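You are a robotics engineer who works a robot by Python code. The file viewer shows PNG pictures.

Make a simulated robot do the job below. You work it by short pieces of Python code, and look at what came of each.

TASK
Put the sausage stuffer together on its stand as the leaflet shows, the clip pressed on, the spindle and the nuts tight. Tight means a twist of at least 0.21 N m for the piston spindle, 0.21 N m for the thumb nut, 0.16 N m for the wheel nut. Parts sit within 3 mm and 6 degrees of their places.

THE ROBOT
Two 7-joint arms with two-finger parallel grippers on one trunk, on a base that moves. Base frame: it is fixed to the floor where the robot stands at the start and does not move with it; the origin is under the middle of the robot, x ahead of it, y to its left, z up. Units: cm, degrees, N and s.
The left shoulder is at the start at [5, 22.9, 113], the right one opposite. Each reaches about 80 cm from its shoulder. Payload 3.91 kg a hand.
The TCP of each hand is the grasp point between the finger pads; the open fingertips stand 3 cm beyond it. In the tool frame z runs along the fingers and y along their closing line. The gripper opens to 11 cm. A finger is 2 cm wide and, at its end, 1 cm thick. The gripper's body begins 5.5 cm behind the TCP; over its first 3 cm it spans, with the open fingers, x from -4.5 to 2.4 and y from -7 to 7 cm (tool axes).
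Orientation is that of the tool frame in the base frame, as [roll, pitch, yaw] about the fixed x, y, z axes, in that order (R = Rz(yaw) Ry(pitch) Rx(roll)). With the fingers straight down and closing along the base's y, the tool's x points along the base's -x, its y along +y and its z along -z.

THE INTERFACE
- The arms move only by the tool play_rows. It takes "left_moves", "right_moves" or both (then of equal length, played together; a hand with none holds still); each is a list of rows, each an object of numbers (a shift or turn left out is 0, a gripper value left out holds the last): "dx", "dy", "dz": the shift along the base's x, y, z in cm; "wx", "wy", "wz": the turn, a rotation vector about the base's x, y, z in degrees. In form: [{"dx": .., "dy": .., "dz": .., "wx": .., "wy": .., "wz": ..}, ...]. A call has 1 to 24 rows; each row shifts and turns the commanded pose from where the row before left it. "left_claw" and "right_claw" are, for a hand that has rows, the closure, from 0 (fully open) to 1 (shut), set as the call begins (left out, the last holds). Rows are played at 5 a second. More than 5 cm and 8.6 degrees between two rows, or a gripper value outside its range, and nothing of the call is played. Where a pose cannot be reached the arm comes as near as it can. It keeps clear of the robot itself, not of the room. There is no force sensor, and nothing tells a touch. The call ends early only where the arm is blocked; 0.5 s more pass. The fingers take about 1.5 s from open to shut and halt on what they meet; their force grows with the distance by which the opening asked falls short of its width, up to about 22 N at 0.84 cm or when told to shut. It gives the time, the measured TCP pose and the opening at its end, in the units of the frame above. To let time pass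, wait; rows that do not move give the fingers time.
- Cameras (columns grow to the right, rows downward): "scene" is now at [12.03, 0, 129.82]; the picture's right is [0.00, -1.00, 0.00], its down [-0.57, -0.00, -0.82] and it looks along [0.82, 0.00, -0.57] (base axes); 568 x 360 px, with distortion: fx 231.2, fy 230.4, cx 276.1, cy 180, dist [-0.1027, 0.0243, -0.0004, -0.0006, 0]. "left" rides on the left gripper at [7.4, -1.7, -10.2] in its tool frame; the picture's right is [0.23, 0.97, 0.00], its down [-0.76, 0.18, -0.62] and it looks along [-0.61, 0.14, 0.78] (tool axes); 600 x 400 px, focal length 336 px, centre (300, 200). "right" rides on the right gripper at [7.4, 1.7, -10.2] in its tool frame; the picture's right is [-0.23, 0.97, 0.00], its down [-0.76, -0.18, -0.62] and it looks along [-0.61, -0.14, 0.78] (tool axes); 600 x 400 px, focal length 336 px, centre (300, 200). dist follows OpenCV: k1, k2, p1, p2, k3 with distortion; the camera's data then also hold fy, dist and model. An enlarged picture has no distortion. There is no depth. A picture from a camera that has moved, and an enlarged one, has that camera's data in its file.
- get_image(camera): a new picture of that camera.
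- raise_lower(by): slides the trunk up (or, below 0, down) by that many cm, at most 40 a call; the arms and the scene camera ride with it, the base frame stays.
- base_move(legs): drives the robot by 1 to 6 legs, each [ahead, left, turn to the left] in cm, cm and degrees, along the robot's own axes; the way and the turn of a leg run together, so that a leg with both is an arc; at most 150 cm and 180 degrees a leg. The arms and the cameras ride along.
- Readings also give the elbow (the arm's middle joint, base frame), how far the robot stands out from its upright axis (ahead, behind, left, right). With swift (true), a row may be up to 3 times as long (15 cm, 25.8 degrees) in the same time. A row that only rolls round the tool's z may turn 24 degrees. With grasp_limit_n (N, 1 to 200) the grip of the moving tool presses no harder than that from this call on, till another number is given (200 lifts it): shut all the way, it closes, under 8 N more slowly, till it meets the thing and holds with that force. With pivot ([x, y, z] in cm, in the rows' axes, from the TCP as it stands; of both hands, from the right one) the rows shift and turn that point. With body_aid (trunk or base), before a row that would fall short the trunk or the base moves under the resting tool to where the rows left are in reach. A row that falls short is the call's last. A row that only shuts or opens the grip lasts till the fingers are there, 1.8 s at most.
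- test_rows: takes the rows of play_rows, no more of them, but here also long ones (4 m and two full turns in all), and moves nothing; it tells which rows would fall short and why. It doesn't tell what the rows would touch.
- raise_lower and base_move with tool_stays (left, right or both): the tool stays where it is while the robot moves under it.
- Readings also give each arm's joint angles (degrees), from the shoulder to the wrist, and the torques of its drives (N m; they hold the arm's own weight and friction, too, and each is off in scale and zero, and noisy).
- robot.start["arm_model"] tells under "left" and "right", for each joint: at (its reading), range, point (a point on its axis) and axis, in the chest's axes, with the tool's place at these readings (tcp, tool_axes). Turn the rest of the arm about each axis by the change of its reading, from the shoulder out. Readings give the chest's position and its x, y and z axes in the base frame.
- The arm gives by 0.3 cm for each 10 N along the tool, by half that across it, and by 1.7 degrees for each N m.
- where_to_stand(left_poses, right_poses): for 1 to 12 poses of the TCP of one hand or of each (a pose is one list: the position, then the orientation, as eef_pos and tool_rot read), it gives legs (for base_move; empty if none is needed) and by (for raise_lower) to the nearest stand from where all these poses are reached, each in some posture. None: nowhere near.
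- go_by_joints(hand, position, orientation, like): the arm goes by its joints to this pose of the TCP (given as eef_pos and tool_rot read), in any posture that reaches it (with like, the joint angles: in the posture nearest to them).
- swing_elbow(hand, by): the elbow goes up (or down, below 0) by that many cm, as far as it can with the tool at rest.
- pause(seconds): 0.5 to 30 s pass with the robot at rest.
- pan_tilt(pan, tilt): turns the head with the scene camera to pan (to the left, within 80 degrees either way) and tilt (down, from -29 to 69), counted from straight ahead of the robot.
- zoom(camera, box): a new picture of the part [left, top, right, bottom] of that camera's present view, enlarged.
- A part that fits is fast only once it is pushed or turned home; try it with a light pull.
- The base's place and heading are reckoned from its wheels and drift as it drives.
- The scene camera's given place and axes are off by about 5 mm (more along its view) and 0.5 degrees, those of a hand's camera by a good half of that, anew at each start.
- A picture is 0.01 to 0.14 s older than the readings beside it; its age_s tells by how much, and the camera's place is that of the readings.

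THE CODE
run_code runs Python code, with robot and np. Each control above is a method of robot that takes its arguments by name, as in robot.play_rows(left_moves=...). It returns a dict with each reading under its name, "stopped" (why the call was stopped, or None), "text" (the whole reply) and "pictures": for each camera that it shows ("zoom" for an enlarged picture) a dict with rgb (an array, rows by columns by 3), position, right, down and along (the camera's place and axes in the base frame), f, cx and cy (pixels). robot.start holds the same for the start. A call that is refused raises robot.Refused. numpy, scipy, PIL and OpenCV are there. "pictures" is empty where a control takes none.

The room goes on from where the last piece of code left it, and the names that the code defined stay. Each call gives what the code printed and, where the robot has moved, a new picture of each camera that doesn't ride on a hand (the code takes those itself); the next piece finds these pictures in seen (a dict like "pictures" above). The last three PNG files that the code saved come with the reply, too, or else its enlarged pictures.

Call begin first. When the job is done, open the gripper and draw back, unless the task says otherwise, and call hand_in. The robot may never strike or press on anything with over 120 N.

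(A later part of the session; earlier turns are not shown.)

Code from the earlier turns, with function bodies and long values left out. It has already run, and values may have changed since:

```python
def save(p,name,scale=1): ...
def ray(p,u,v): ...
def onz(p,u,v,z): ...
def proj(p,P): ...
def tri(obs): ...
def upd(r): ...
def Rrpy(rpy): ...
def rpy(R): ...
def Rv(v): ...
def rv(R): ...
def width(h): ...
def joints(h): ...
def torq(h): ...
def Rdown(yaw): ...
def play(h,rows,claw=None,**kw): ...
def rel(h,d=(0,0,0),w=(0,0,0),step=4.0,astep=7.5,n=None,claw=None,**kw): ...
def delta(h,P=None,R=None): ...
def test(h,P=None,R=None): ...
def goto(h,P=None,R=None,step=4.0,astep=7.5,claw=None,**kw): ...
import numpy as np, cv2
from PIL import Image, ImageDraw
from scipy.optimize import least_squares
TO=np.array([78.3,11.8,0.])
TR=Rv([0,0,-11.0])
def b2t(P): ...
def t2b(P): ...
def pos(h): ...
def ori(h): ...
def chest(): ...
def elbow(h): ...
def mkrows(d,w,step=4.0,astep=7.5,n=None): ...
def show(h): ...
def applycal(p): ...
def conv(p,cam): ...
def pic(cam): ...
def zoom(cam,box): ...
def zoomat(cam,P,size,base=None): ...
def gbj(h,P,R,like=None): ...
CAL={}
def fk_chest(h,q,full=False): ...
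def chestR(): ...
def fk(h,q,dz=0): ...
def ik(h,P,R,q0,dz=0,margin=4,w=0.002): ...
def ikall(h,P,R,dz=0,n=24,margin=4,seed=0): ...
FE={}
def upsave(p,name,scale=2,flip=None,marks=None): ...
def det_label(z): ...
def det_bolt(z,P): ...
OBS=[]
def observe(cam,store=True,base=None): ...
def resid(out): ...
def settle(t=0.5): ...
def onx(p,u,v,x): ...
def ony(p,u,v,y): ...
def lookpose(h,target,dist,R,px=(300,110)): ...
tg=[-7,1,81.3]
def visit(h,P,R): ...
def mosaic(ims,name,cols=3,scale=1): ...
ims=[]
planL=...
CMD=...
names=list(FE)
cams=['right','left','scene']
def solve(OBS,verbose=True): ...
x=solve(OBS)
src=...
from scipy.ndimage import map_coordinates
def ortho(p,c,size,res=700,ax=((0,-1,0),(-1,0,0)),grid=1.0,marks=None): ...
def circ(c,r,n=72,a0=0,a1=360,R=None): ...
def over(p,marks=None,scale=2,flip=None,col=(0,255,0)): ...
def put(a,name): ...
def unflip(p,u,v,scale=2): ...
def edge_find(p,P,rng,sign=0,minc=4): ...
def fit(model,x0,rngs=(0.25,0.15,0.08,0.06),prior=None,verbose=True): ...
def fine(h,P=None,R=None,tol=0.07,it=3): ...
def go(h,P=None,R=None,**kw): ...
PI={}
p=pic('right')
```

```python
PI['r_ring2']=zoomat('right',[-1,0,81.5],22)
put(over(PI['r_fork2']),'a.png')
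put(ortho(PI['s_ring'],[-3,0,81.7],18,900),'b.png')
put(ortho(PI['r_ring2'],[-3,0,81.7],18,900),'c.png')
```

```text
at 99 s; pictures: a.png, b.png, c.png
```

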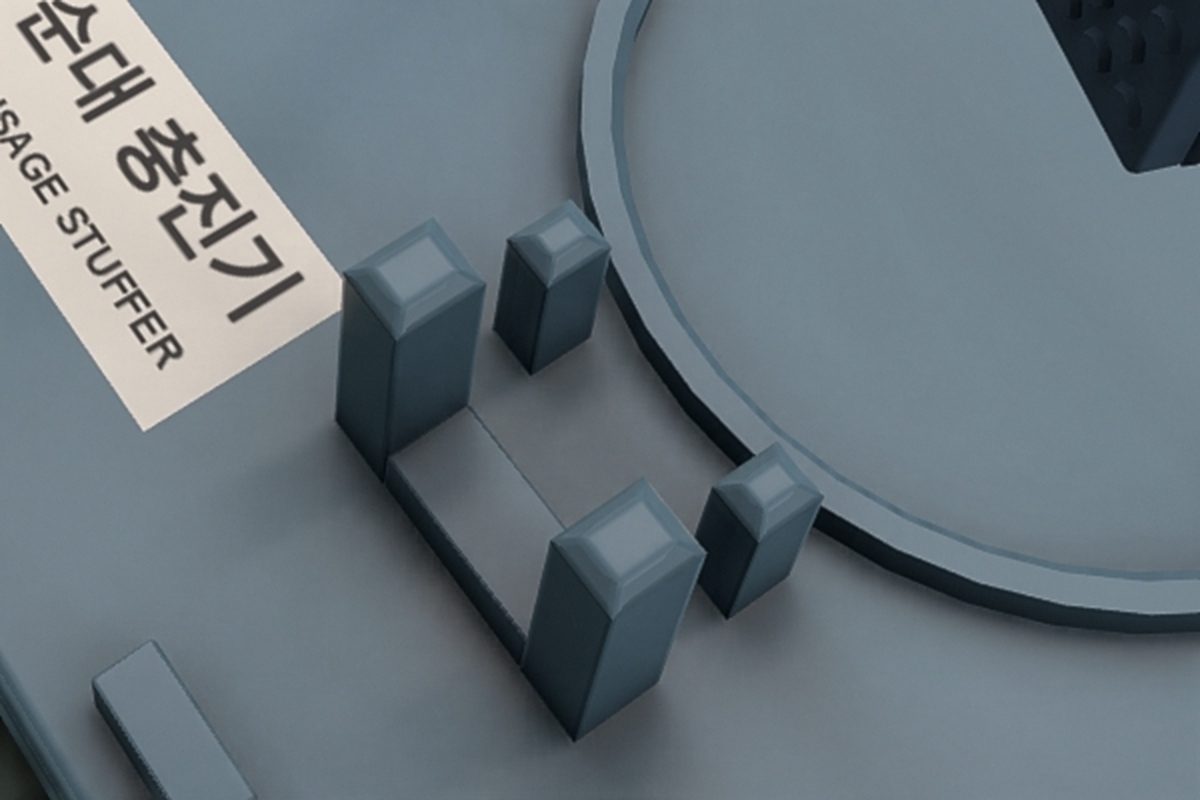

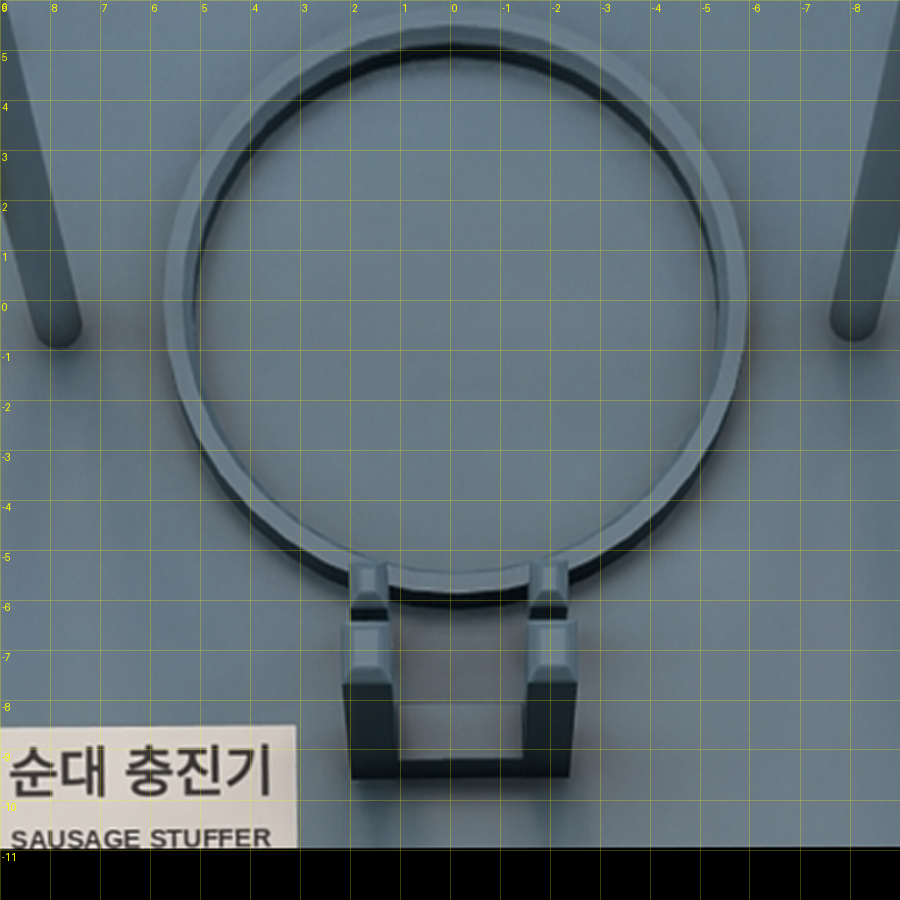

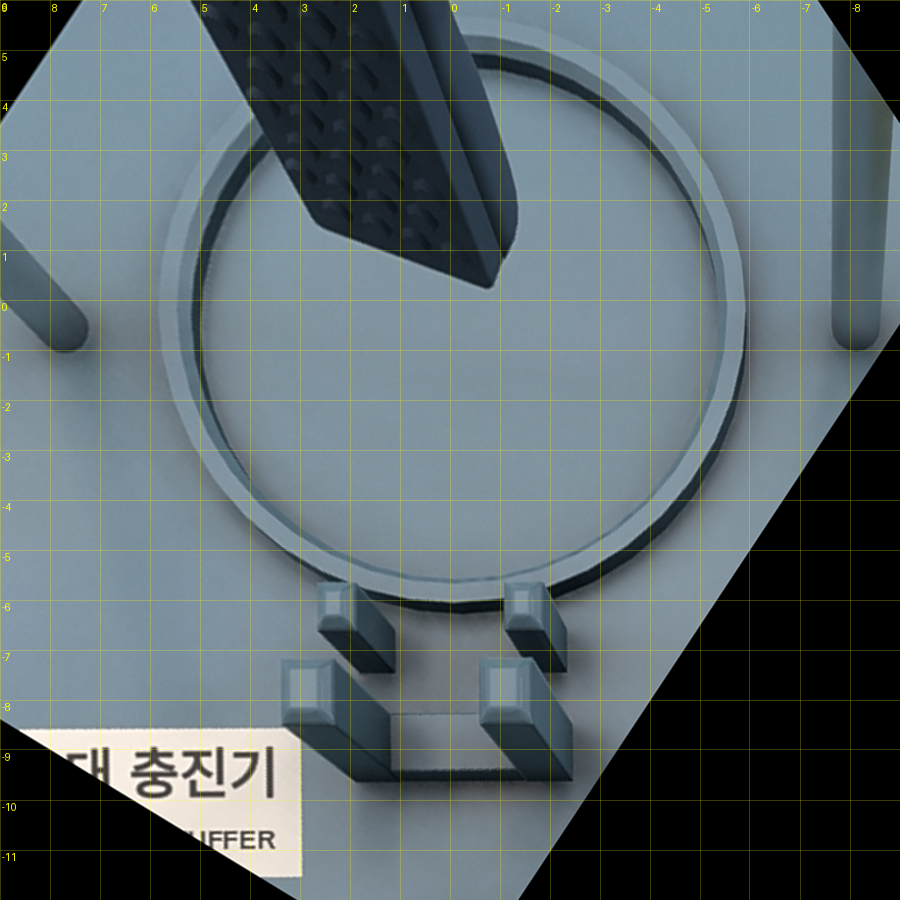

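```python
A,B=PI['r_fork1'],PI['r_fork2']
def T2(a,b,A_=None,B_=None): return tri([unflip(A_ or A,*a),unflip(B_ or B,*b)])
for n,a,b in [('TLnl',(406,568),(343,274)),('TLnr',(515,545),(395,341)),('TLfl',(382,440),(434,218)),('TLfr',(486,420),(486,284)),('TLbot',(428,693),(336,420)),
 ('TRnl',(806,482),(552,543)),('TRnr',(913,459),(612,618)),('TRfl',(776,357),(644,479)),('TRfr',(881,337),(706,552)),('TRbot',(886,592),(574,741)),('TRtop',(846,398),(634,533)),
 ('SLnl',(382,386),(507,241)),('SLnr',(459,372),(546,287)),('SLfl',(365,298),(571,201)),('SLfr',(441,283),(610,248)),
 ('SRnl',(755,308),(712,488)),('SRnr',(831,293),(757,540)),('SRfl',(733,224),(777,443)),('SRfr',(808,209),(823,496)),('SRtop',(783,249),(768,483)),('sill',(530,643),(390,458))]:
    print(n,*T2(a,b))
def m(x): return [(PI['s_ring'],circ([x[0],x[1],x[2]],x[3],a0=-150,a1=150)),(PI['r_ring1'],circ([x[0],x[1],x[2]],x[3],a0=70,a1=290)),(PI['r_ring2'],circ([x[0],x[1],x[2]],x[3],a0=60,a1=330))]
xr=fit(m,[-0.1,-0.1,81.85,5.8])
go('right',[-13,-2,108],Rdown(50)); go('right',[-15,-21,108],Rdown(0)); go('right',[-15,-23,100],Rdown(0))
p=pic('right'); put(over(p),'a.png'); PI['r_cup1']=zoomat('right',[-9.5,-24,84],24)
put(over(PI['r_cup1']),'b.png')
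PI['s_cup']=zoomat('scene',[-9.5,-24,84],26); put(over(PI['s_cup']),'c.png')
```

```text
TLnl [-9.47  2.01 84.89] [0.09, 0.09]
TLnr [-9.46  1.09 84.89] [0.09, 0.09]
TLfl [-8.3   2.01 84.9 ] [0.08, 0.08]
TLfr [-8.28  1.11 84.82] [0.08, 0.08]
TLbot [-9.45  2.01 81.39] [0.1, 0.1]
TRnl [-9.39 -1.44 84.72] [0.09, 0.09]
TRnr [-9.41 -2.37 84.82] [0.08, 0.08]
TRfl [-8.25 -1.44 84.78] [0.1, 0.1]
TRfr [-8.26 -2.37 84.84] [0.08, 0.08]
TRbot [-9.42 -2.36 81.36] [0.1, 0.1]
TRtop [-8.82 -1.9  85.08] [0.06, 0.06]
SLnl [-7.26  1.92 83.52] [0.1, 0.1]
SLnr [-7.27  1.22 83.53] [0.09, 0.09]
SLfl [-6.37  1.93 83.51] [0.09, 0.09]
SLfr [-6.36  1.22 83.5 ] [0.09, 0.09]
SRnl [-7.2  -1.54 83.44] [0.1, 0.1]
SRnr [-7.23 -2.24 83.52] [0.09, 0.09]
SRfl [-6.31 -1.53 83.42] [0.09, 0.09]
SRfr [-6.32 -2.24 83.44] [0.09, 0.09]
SRtop [-6.8  -1.89 83.71] [0.1, 0.1]
sill [-9.43  1.03 82.14] [0.09, 0.09]
fit [-0.084, -0.114, 81.837, 5.809] n 174 med|r| mm 0.08 inl 0.81
at 104 s; pictures: scene, a.png, b.png, c.png
```

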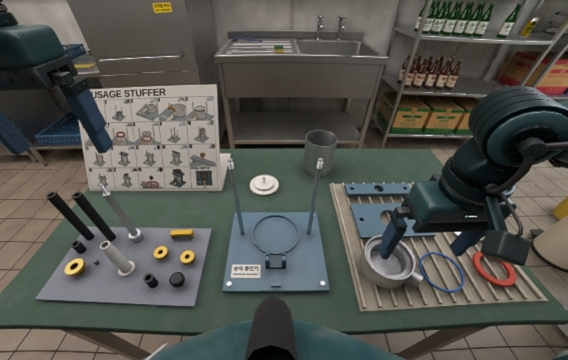

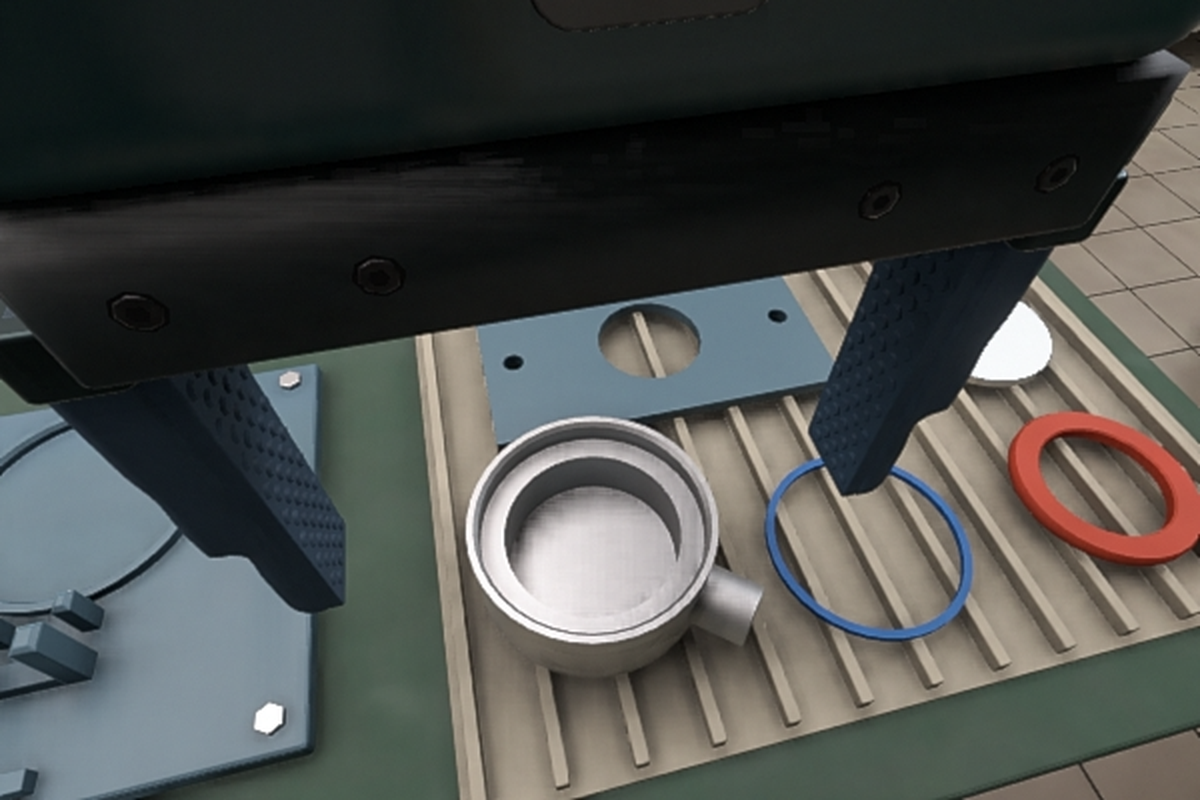

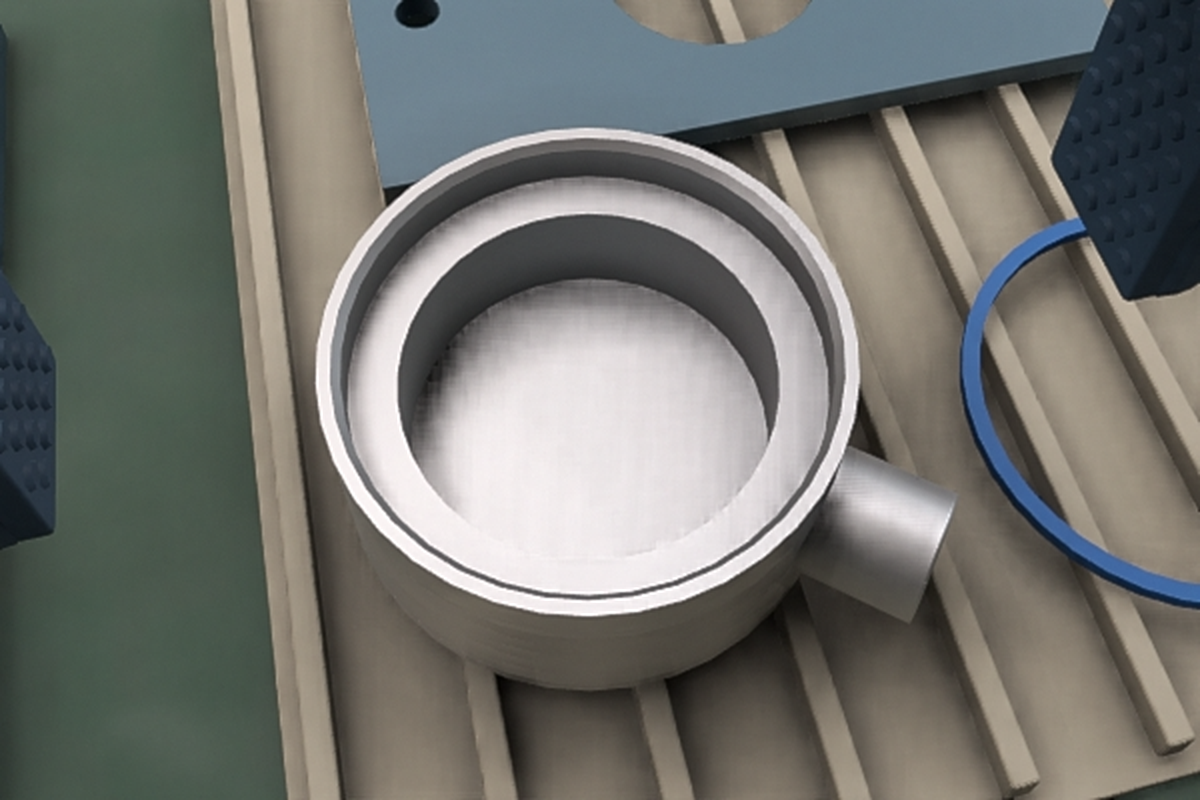

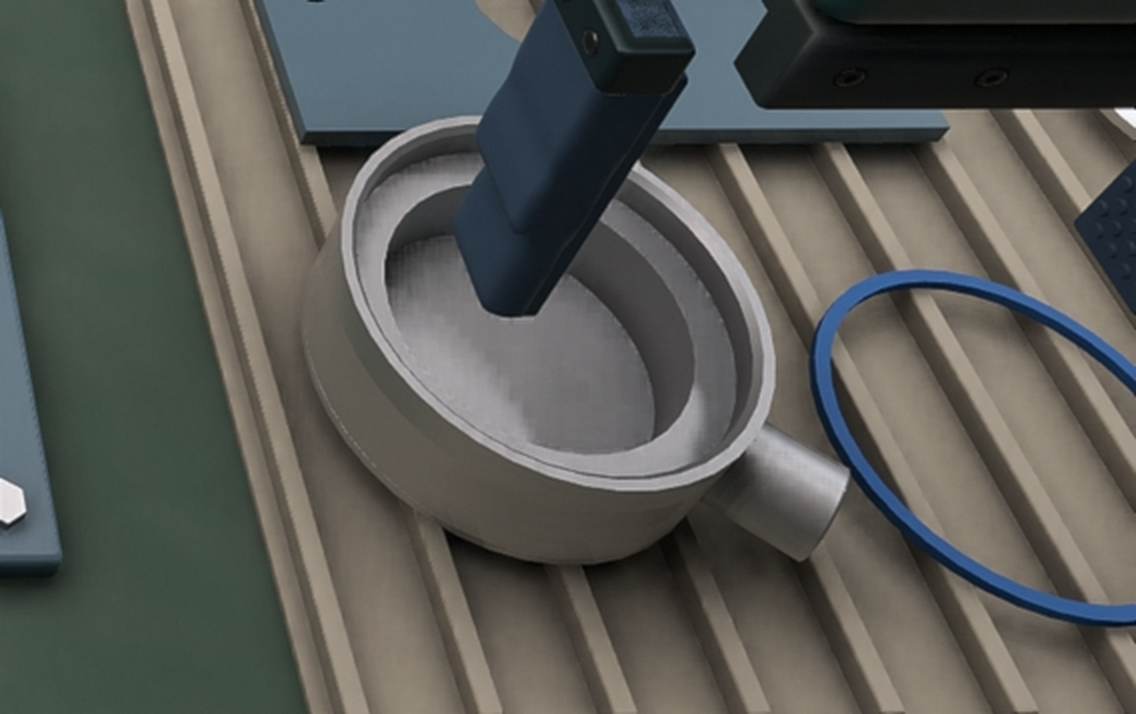

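```python
c0=np.array([-0.08,-0.12,0]); dR=Rv([0,0,0.46])
TO=TO+TR@c0; TR=TR@dR
for n in FE: FE[n]=dR.T@(FE[n]-c0)
for p in list(PI.values())+[o[1] for ob in OBS for o in ob]:
    if p.get('shifted'): continue
    p['P0']=dR.T@(p['P0']-c0); p['R0']=dR.T@p['R0']; p['shifted']=True; applycal(p)
print(FE)
go('right',[-12,-20,108],Rdown(0))
go('right',[4,-3,118],Rdown(0)); upd(robot.pan_tilt(pan=-4,tilt=2)); settle()
def handview(h,ax,size=30):
    R=ori(h); c=pos(h)+R@[0,0,-10]; z=zoomat('scene',c,size*1.65)
    q=dict(z); q['position']=R.T@(z['position']-pos(h))
    for k in('right','down','along'): q[k]=R.T@z[k]
    return ortho(q,[0,0,-10],size,900,ax=ax,grid=2)
put(handview('right',((0,-1,0),(0,0,1))),'a.png')
go('right',[4,-3,118],Rdown(90))
put(handview('right',((1,0,0),(0,0,1))),'b.png')
show('right')
```

```text
{'l0': array([-8.17,  9.53, 81.23]), 'l1': array([-8.17,  3.3 , 81.23]), 'l2': array([-11.19,   3.3 ,  81.22]), 'l3': array([-11.18,   9.53,  81.2 ]), 'b0': array([-12.69,   9.63,  81.55]), 'b1': array([-12.7 ,  -9.64,  81.61]), 'b2': array([ 5.55,  9.63, 81.67]), 'b3': array([ 5.55, -9.62, 81.72])}
Traceback (most recent call last):
  File "code25", line 17, in <module>
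    go('right',[4,-3,118],Rdown(90))
    ~~^^^^^^^^^^^^^^^^^^^^^^^^^^^^^^
Exception: right hand would fall short: row 8, 9, 10, 11, 12 (row 8: joint 6, 7 at its end (1 is at the shoulder); short by 0.2 cm and 5.0 degrees; another posture of the arm reaches the last pose; with body_aid the robot looks for a place from which the rows are in reach)
at 110 s; pictures: scene, a.png
```

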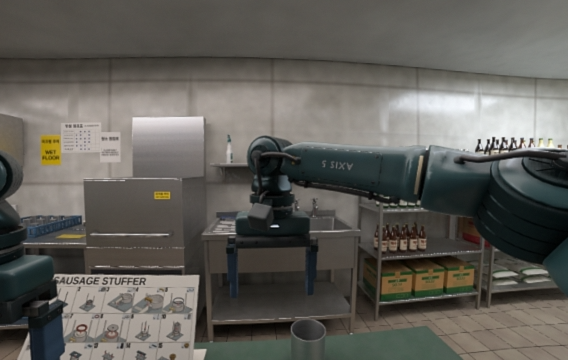

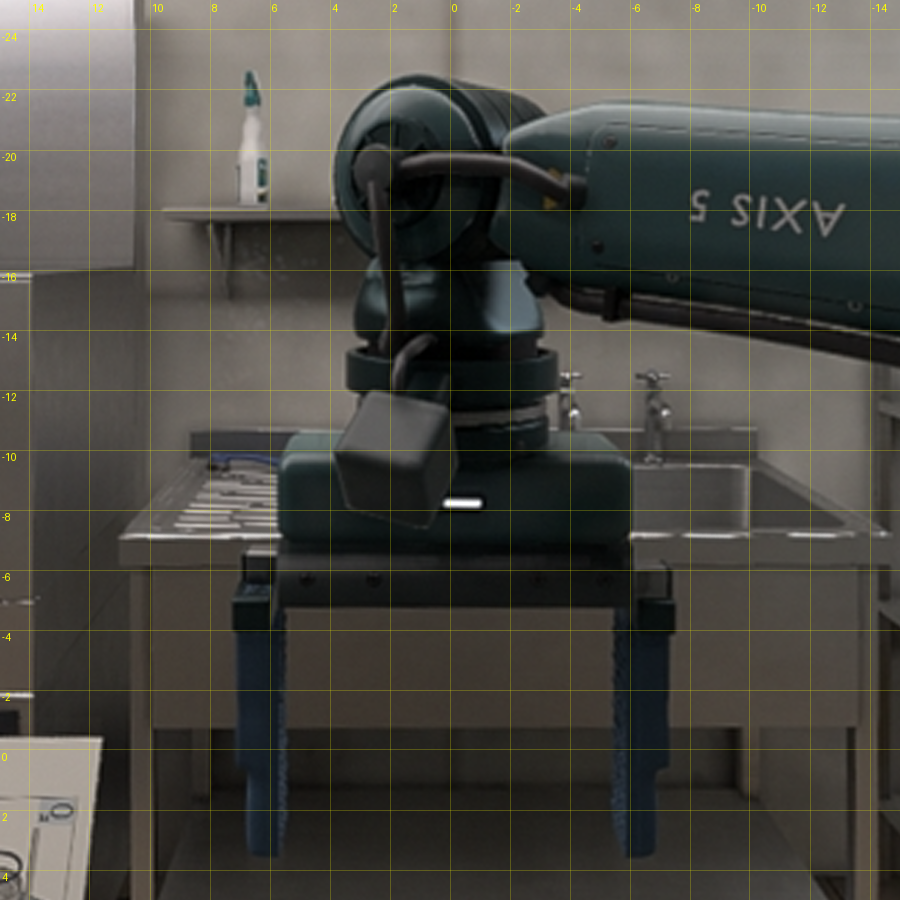

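```python
show('right')
go('right',[4,-3,118],Rdown(-90))
put(handview('right',((-1,0,0),(0,0,1))),'b.png')
show('right')
rel('right',n=1,claw=1); settle(); show('right')
go('right',[4,-3,118],Rdown(0))
put(handview('right',((0,-1,0),(0,0,1))),'a.png')
p=pic('right'); put(over(p,[pos('right'),pos('right')+[0,0,-3],pos('right')+[1,0,-3],pos('right')+[-1,0,-3]]),'c.png')
```

```text
right P [  3.91  -2.71 118.29] rot(vs down) [ 0.2  -0.1   0.14] w 11.01 j [ 129.2    8.9 -107.1   66.2  -50.9   97.1 -126.4] tq [13.98  2.55  5.22 -5.01 -0.19  0.03 -0.06] elbow [-14.67 -25.78 132.1 ] chest [-44.22   0.13 113.07]
right P [  4.04  -3.07 117.96] rot(vs down) [ -0.63   0.16 -89.86] w 11.01 j [ 137.1    4.9 -122.9   65.7  -37.1   91.2  -43.6] tq [13.14  3.63  4.34 -5.95 -0.23  0.   -0.11] elbow [-17.71 -23.82 135.01] chest [-44.22   0.13 113.04]
right P [  4.04  -3.07 117.96] rot(vs down) [ -0.63   0.16 -89.86] w 0.0 j [ 137.1    5.  -122.9   65.7  -37.1   91.2  -43.6] tq [13.46  3.38  4.33 -5.91 -0.22  0.01 -0.08] elbow [-17.71 -23.82 135.01] chest [-44.22   0.13 113.04]
at 119 s; pictures: scene, b.png, a.png, c.png
```

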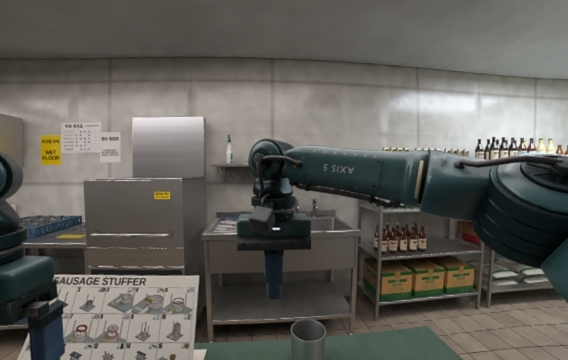

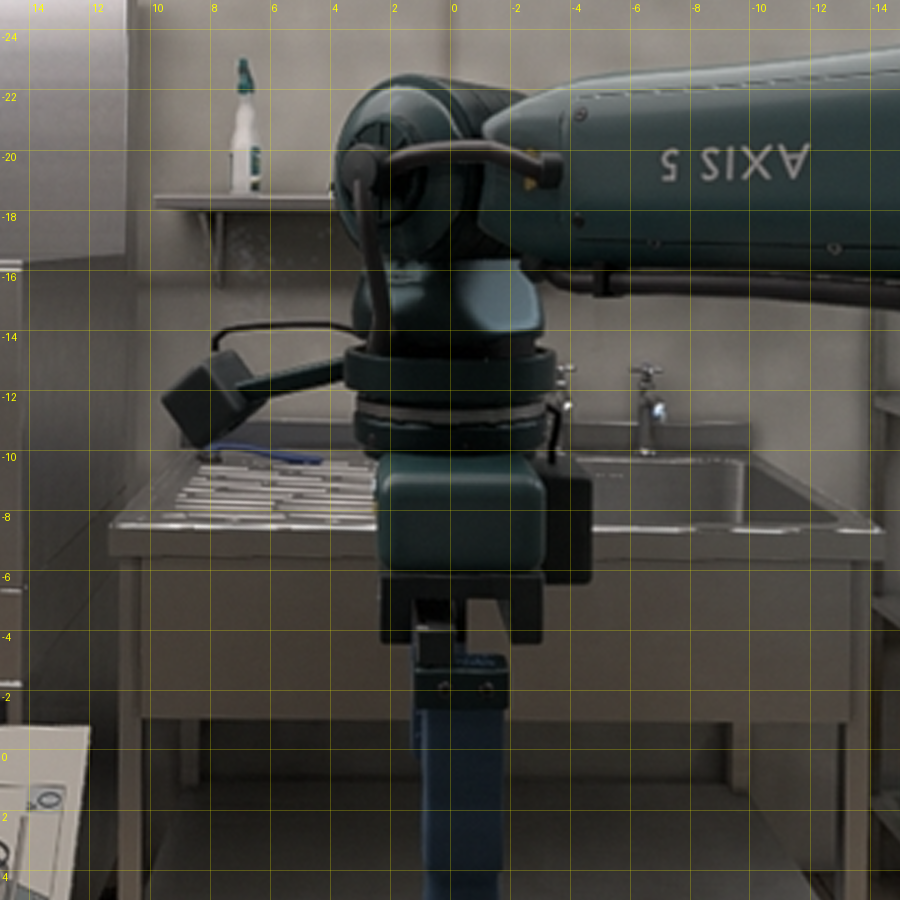

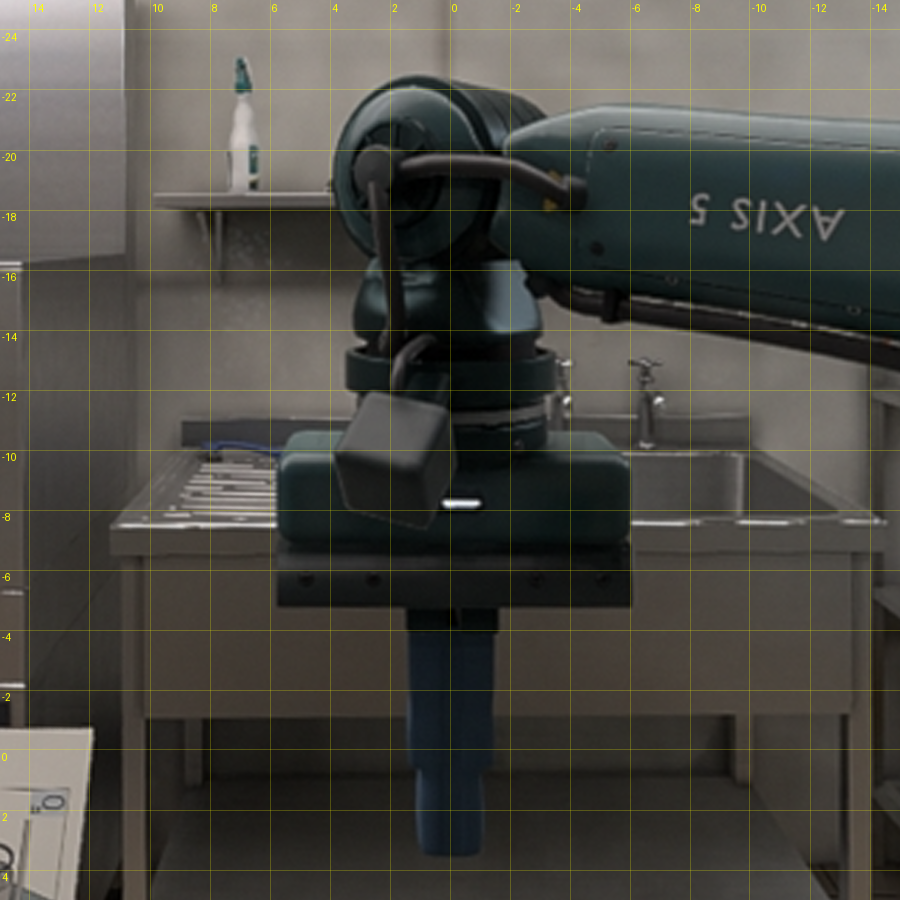

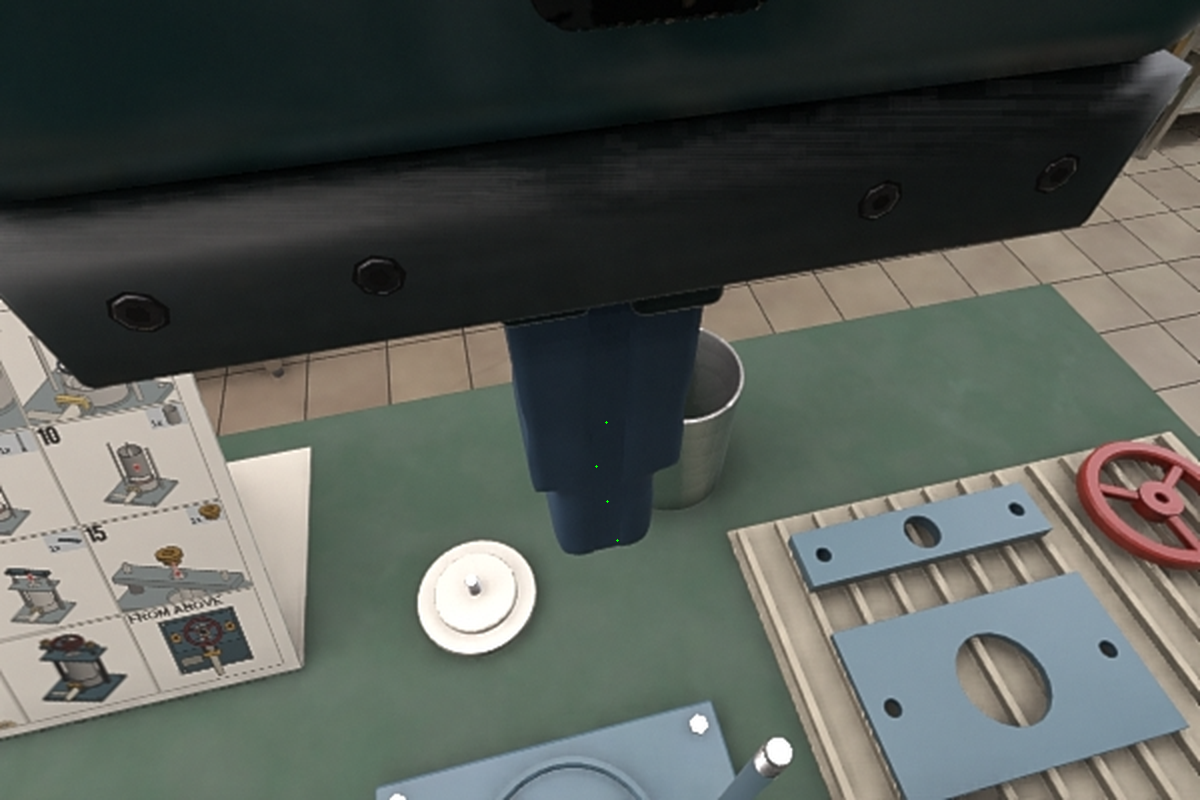

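```python
src='''
def boxpts(lo,hi,s=0.5):
    g=[np.linspace(a,b,max(2,int(np.ceil((b-a)/s))+1)) for a,b in zip(lo,hi)]
    P=np.stack(np.meshgrid(*g,indexing='ij'),-1); m=np.ones(P.shape[:3],bool); m[1:-1,1:-1,1:-1]=False
    return P[m]
def cylpts(r,z0,z1,s=0.7): return np.vstack([circ([0,0,z],r,int(2*np.pi*r/s)+4) for z in np.linspace(z0,z1,int(abs(z1-z0)/s)+2)])
def handparts(h,w):
    s=1 if h=='right' else -1; a=w/2
    f=np.vstack([boxpts([-1,a,0.3],[1,a+1,3],.3),boxpts([-1.1,a,-4.4],[1.1,a+1.45,0.3]),boxpts([-1.3,a,-6.3],[1.3,a+1.7,-4.4])])
    sph=np.random.default_rng(0).normal(size=(300,3)); sph/=np.linalg.norm(sph,axis=1,keepdims=True)
    return dict(fingers=np.vstack([f,f*[1,-1,1]]),body=np.vstack([boxpts([-3,-5.8,-10.6],[2.4,5.8,-5.4]),boxpts([-4.5,-3.5,-10.2],[-3,3.5,-6.2])]),
      wrist=np.vstack([cylpts(3.6,-10.6,-16),sph*5.2+[0,0,-19]]),cam=np.vstack([sph*2.2+[8.1,1.75*s,-11.3],boxpts([3,1.2*s-1,-14.5],[8,1.2*s+1,-11.5])]))
OB={'table':('box',[-22,-60,70],[40,60,80]),'plate':('box',[-14,-11,80],[7,11,81.3]),'rodL':('cyl',0,8,0.47,81,103.9),'rodR':('cyl',0,-8,0.47,81,103.9),'fork':('box',[-9.4,-2.2,81],[-6.2,2.2,85.0])}
def sdf(o,P):
    if o[0]=='cyl': q=np.stack([np.hypot(P[:,0]-o[1],P[:,1]-o[2])-o[3],np.abs(P[:,2]-(o[4]+o[5])/2)-(o[5]-o[4])/2],1)
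    else: lo,hi=np.array(o[1]),np.array(o[2]); q=np.abs(P-(lo+hi)/2)-(hi-lo)/2
    return np.linalg.norm(np.maximum(q,0),axis=1)+np.minimum(q.max(1),0)
def clear(h,P=None,R=None,w=None,skip=(),lim=3.0,path=False,extra=None):
    P=pos(h) if P is None else np.array(P,float); R=ori(h) if R is None else R; w=width(h) if w is None else w
    parts=handparts(h,w); out={}
    if extra is not None: parts['load']=extra
    poses=[(P,R)]
    if path:
        d,ww=delta(h,P,R); n=int(max(2,np.linalg.norm(d)/1.0,np.linalg.norm(ww)/4))
        poses=[(pos(h)+d*t,Rv(ww*t)@ori(h)) for t in np.linspace(0,1,n+1)]
    for P,R in poses:
        for k,pts in parts.items():
            Q=pts@R.T+P
            for n,o in OB.items():
                if n in skip: continue
                d=float(sdf(o,Q).min())
                if d<lim and d<out.get(k+'-'+n,99): out[k+'-'+n]=round(d,2)
    return out
'''
open('helpers5.py','w').write(src); exec(src)
rel('right',n=1,claw=0)
upd(robot.pan_tilt(pan=-25,tilt=42))
go('right',[-8,-26,110],Rdown(0)); go('right',[-11,-27,97],Rdown(60))
PI['r_cup2']=zoomat('right',[-9.5,-23,84],24); put(over(PI['r_cup2']),'a.png')
for k in ('r_cup1','r_cup2','s_cup'): pass
mosaic([ortho(PI[k],[-9,-23,85.6],18,600) for k in ('r_cup1','r_cup2','s_cup')],'b.png')
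```

```text
Traceback (most recent call last):
  File "code27", line 39, in <module>
    go('right',[-8,-26,110],Rdown(0)); go('right',[-11,-27,97],Rdown(60))
                                       ~~^^^^^^^^^^^^^^^^^^^^^^^^^^^^^^^^
Exception: right hand would fall short: row 8, 9 (row 8: joint 7 at its end (1 is at the shoulder); short by 0.5 cm and 3.0 degrees; another posture of the arm reaches the last pose; with body_aid the robot looks for a place from which the rows are in reach)
at 124 s; pictures: scene
```

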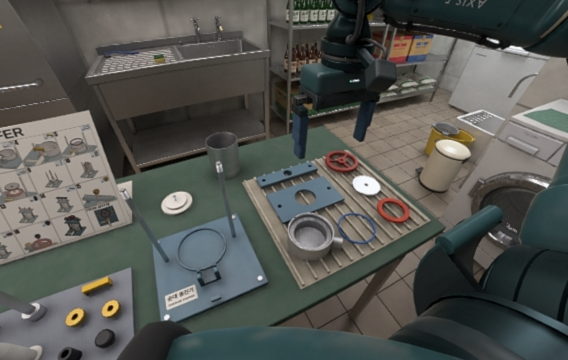

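```python
upd(robot.pan_tilt(pan=-15,tilt=42)); settle()
PI['s_cup']=zoomat('scene',[-9.5,-24,84],26)
go('right',[-11,-20,98],Rdown(-60))
PI['r_cup2']=zoomat('right',[-9.5,-23,84],24); put(over(PI['r_cup2']),'a.png')
mosaic([ortho(PI[k],[-9,-23,85.6],18,600) for k in ('r_cup1','r_cup2','s_cup')],'b.png')
```

```text
at 129 s; pictures: scene, a.png, b.png
```

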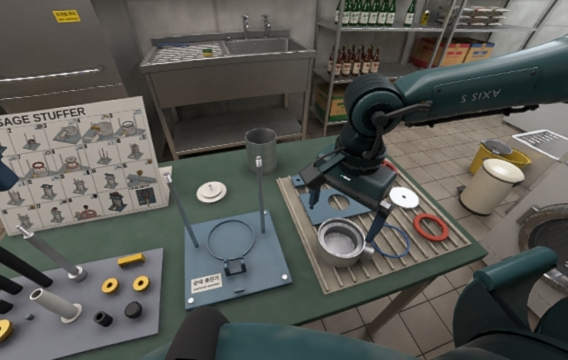

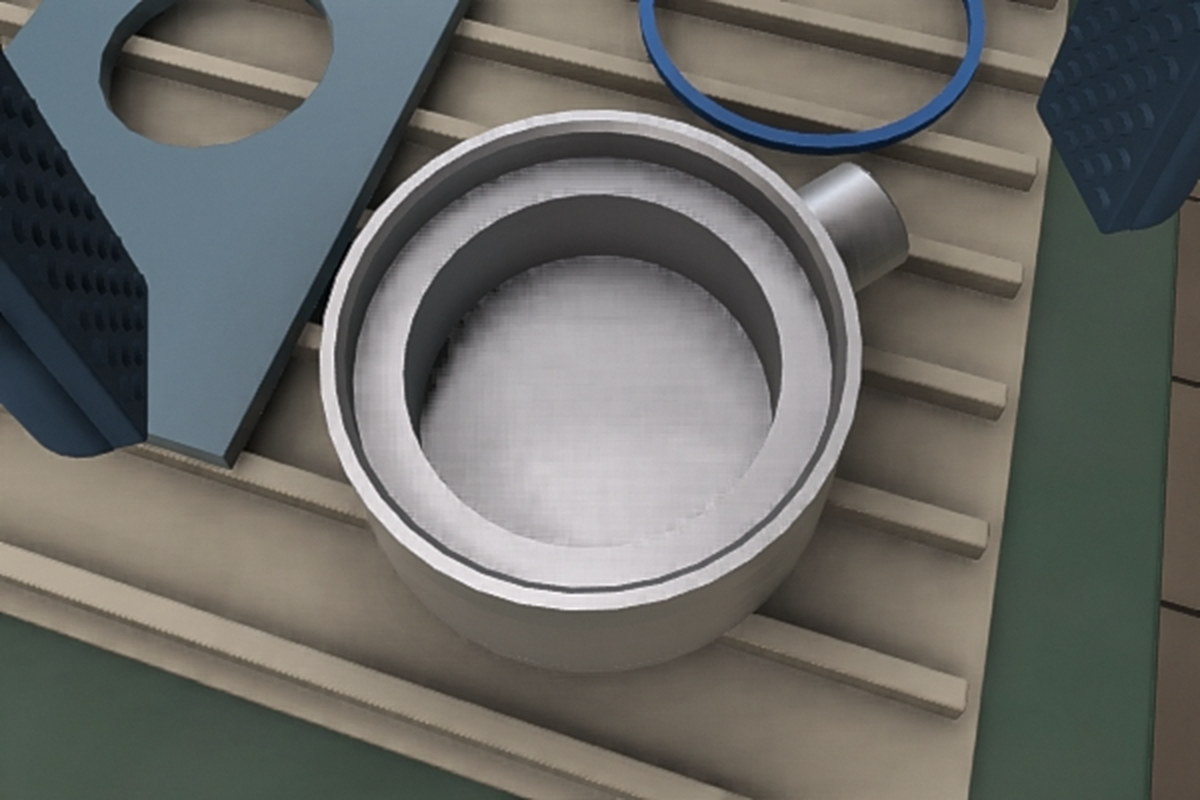

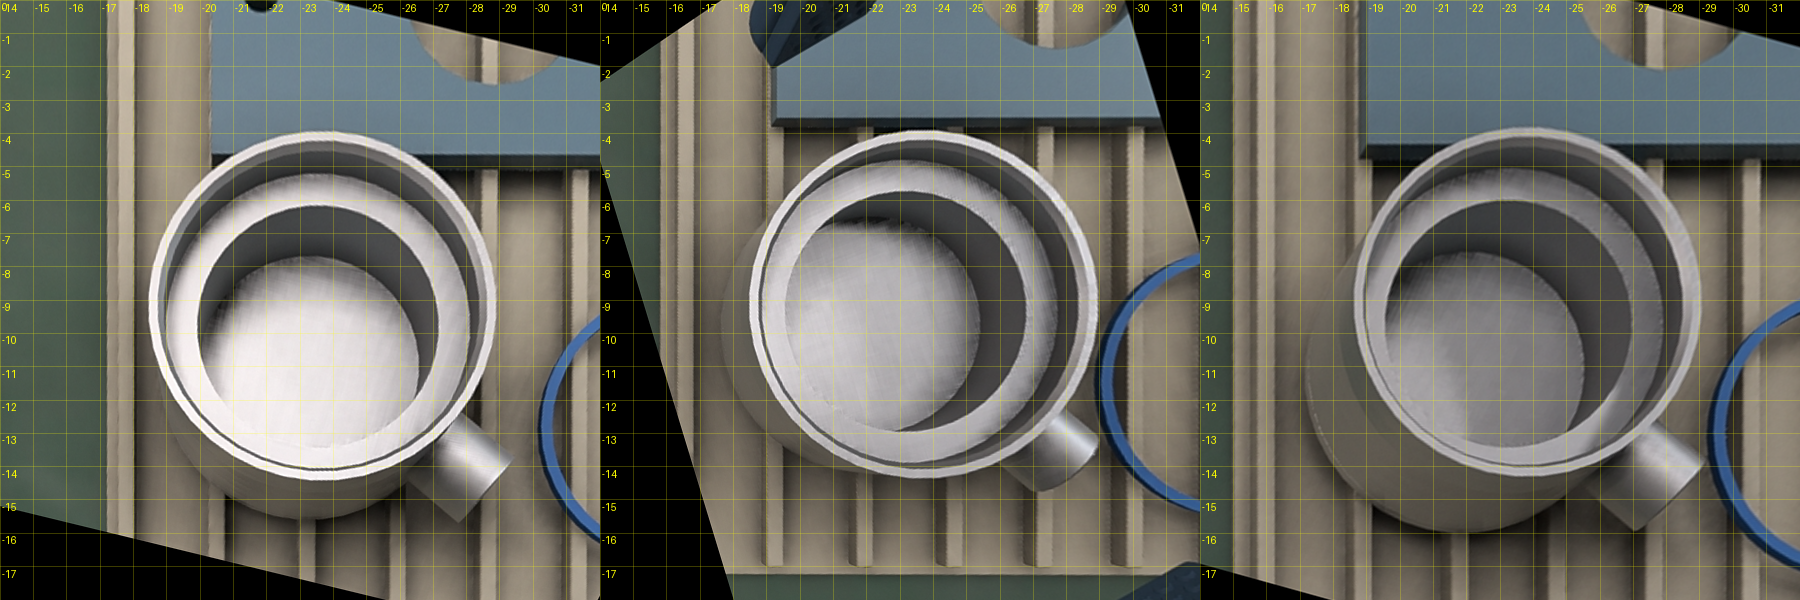

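```python
V=[PI[k] for k in ('r_cup1','r_cup2','s_cup')]
xc=fit(lambda x:[(p,circ(x[:3],x[3])) for p in V],[-9.15,-23.7,85.6,5.2],rngs=(0.15,0.1,0.06))
xl=fit(lambda x:[(p,circ(x[:3],x[3])) for p in V],[-9.15,-23.7,84.4,3.8],rngs=(0.3,0.2,0.1,0.06))
def spout(x,c=xc):
    a=np.radians(x[0]); u=np.array([np.cos(a),np.sin(a),0]); v=np.array([-u[1],u[0],0]); o=np.array([c[0],c[1],x[1]])
    return o,u,v
def sil(p,o,u,r,s0,s1,n=20):
    out=[]
    for sg in(1,-1):
        pts=[]
        for s in np.linspace(s0,s1,n):
            c=o+u*s; e=p['position']-c; e=e-u*(e@u); D=np.linalg.norm(e); e/=D; t=np.cross(u,e)
            rr=r(s) if callable(r) else r
            pts.append(c+rr*(e*rr/D+sg*t*np.sqrt(1-(rr/D)**2)))
        out.append(np.array(pts))
    return out
def m(x):
    o,u,v=spout(x); out=[]
    for p in V: out+=[(p,s) for s in sil(p,o,u,x[2],6.3,7.6)]
    for p in V[:2]: out.append((p,o+u*x[3]+x[2]*np.array([v*np.sin(a)+np.array([0,0,1])*np.cos(a) for a in np.radians(np.linspace(-50,50,20))])))
    return out
xs=fit(m,[-126,82.7,1.3,7.8],rngs=(0.4,0.3,0.2,0.1,0.06))
mk=[circ(xc[:3],xc[3]),circ(xl[:3],xl[3])]
mosaic([over(p,mk+[k[1] for k in m(xs) if k[0] is p],1.2) for p in V],'a.png',2)
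print(onz(*unflip(PI['r_cup2'],595,255),82),onz(*unflip(PI['r_cup2'],595,157),xl[2])-[xc[0],xc[1],0])
print(tri([unflip(PI['r_cup1'],1022,775),unflip(PI['r_cup2'],1018,262)]))
```

```text
fit [-9.14, -23.701, 85.611, 5.221] n 216 med|r| mm 0.26 inl 0.54
fit [-9.147, -23.7, 84.403, 3.803] n 196 med|r| mm 0.20 inl 0.58
fit [-130.13, 83.269, 1.297, 7.387] n 159 med|r| mm 0.24 inl 0.55
[ -7.97 -27.2   82.  ] [ 1.46 -4.58 84.4 ]
(array([-17.59, -29.96,  81.71]), [0.14, 0.14])
at 129 s; pictures: a.png
```

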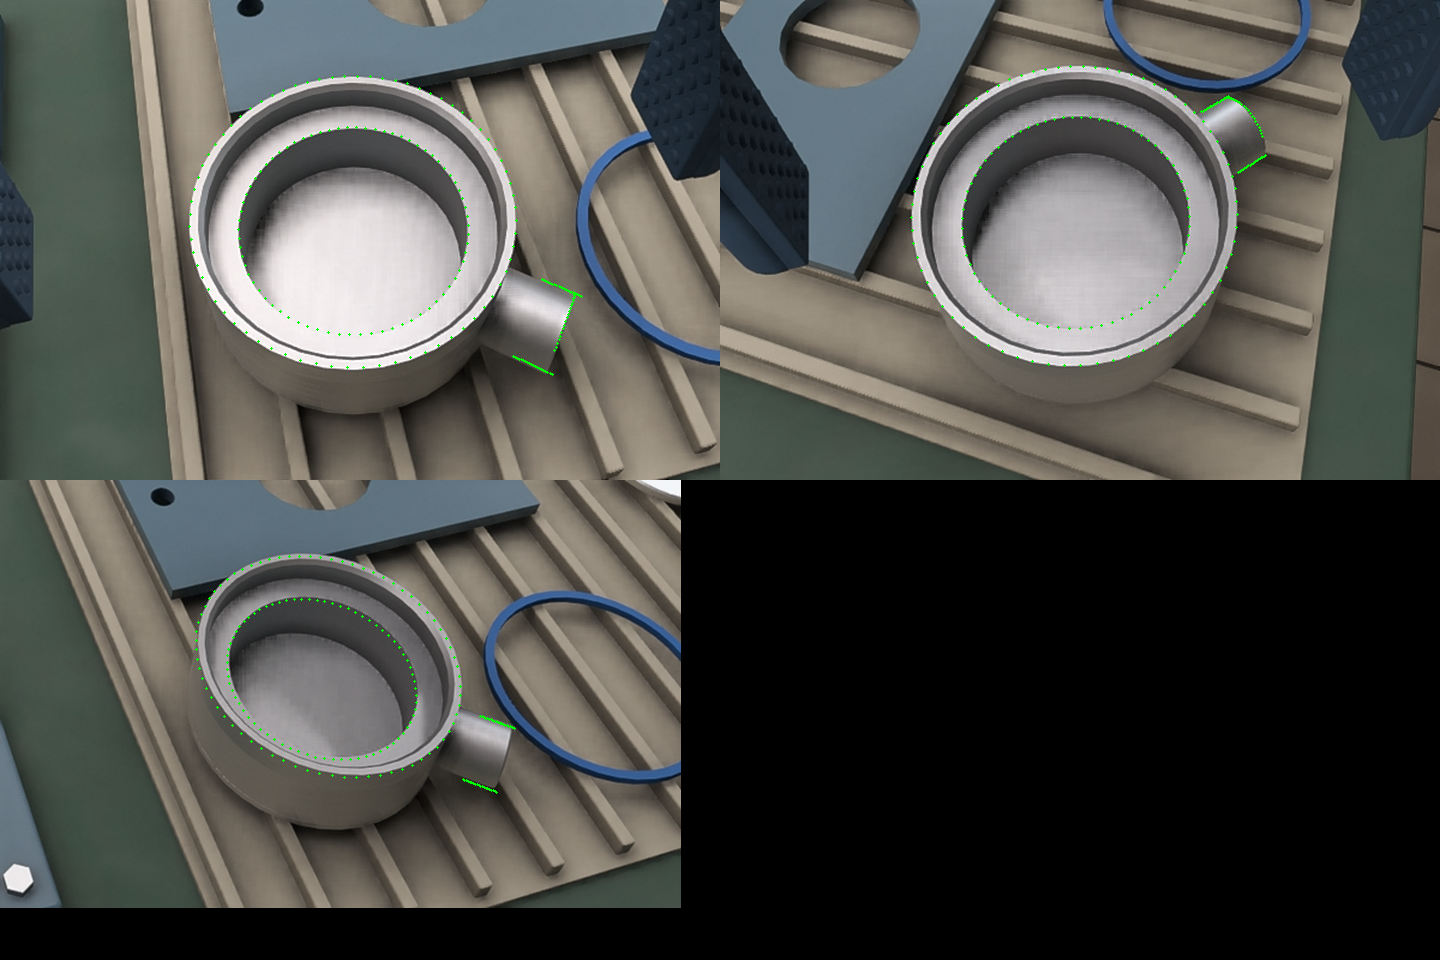

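```python
xb=fit(lambda x:[(PI['r_cup1'],circ([xc[0],xc[1],x[0]],5.2,30,145,195)),(PI['r_cup2'],circ([xc[0],xc[1],x[0]],5.2,30,80,135)),(PI['s_cup'],circ([xc[0],xc[1],x[0]],5.2,30,110,190))],[81.2],rngs=(0.3,0.2,0.1))
def grip(h,w=0,n=None):
    kw={} if n is None else dict(grasp_limit_n=n)
    rel(h,n=1,claw=float(np.clip(1-w/11,0,1)),**kw); settle(); return width(h)
def tips(h,w=None,z=3):
    w=width(h) if w is None else w
    return np.array([[x,s*w/2,z] for s in(1,-1) for x in np.linspace(-1,1,5)])@ori(h).T+pos(h)
def intool(h,P): return (np.array(P,float)-pos(h))@ori(h)
Rg=Rdown(5)
go('right',[-9.14,-23.7,93],Rg); go('right',[-9.14,-23.7,89.3],Rg,step=2); fine('right',[-9.14,-23.7,89.3],Rg); show('right')
p=pic('right')
x1=fit(lambda x:[(p,circ([x[0],x[1],xl[2]],3.8,50,80,290))],xc[:2],rngs=(0.3,0.2,0.1))
print(intool('right',[x1[0],x1[1],85.6]))
put(over(p,[circ(xc[:3],xc[3]),circ(xl[:3],xl[3]),tips('right')]),'a.png')
```

```text
fit [81.521] n 90 med|r| mm 0.26 inl 0.52
right P [ -9.02 -23.75  89.41] rot(vs down) [ 0.1  -0.1   4.94] w 11.0 j [ 113.    58.6 -126.2  127.8  -90.5   70.  -119.6] tq [ 9.87 -1.13  5.93 -1.66 -0.19  0.02 -0.08] elbow [-22.82 -48.42 118.59] chest [-44.12   0.12 112.87]
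fit [-9.133, -23.703] n 47 med|r| mm 0.13 inl 0.91
[0.12 0.05 3.81]
at 136 s; pictures: scene, a.png
```

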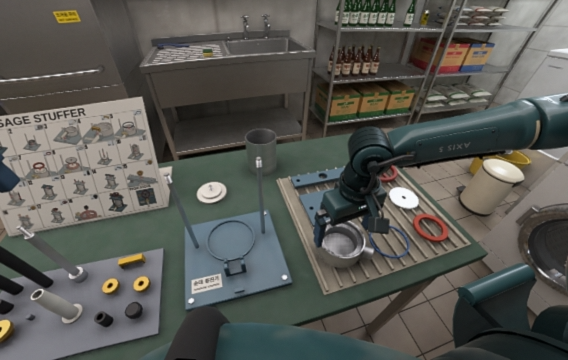

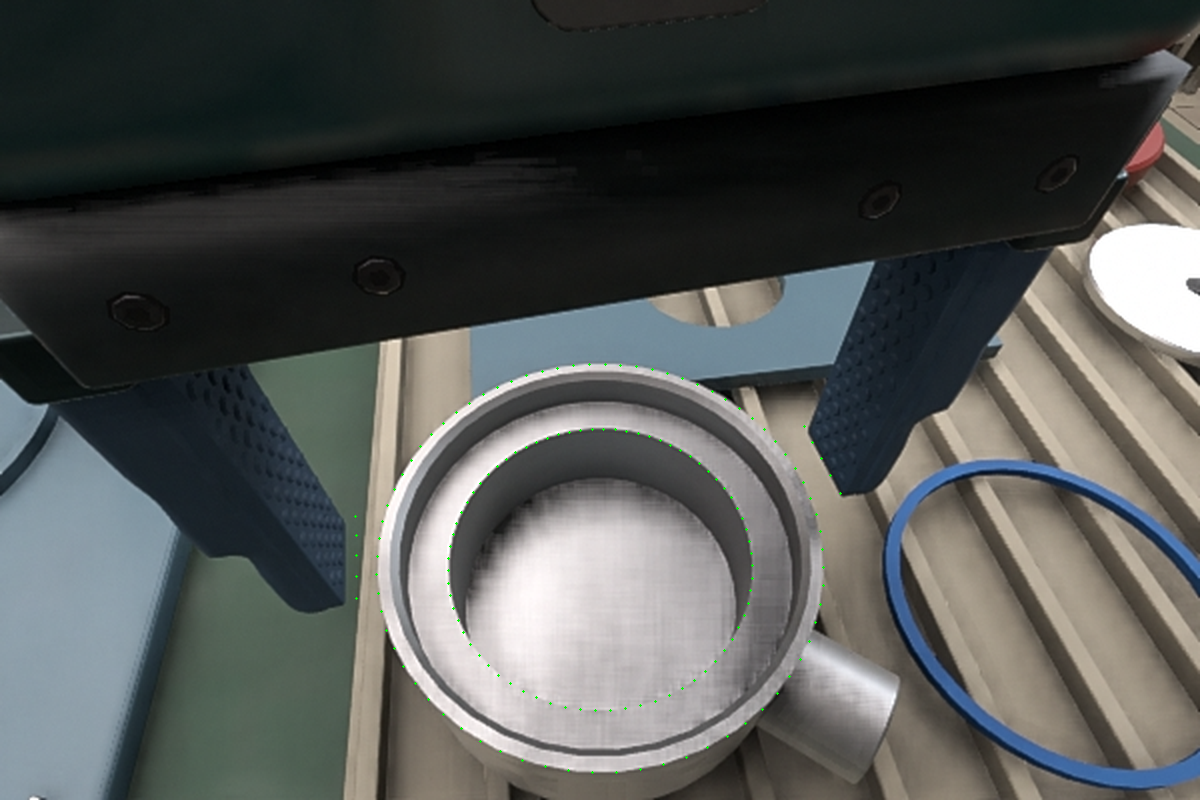

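```python
def tooled(p,h=None):
    q=dict(p); R=p['tR']; q['position']=R.T@(p['position']-p['tcp'])
    for k in('right','down','along'): q[k]=R.T@p[k]
    return q
ims=[]
for s in(1,-1):
    z=zoomat('right',pos('right')+ori('right')@[0,s*5.8,2],5)
    ims.append(over(z,[tips('right'),tips('right',z=1.5)],1.4))
    ims.append(ortho(tooled(z),[1,s*6,1.5],4,560,ax=((0,-1,0),(0,0,1)),grid=.5))
mosaic(ims,'a.png',2)
```

```text
at 136 s; pictures: a.png
```

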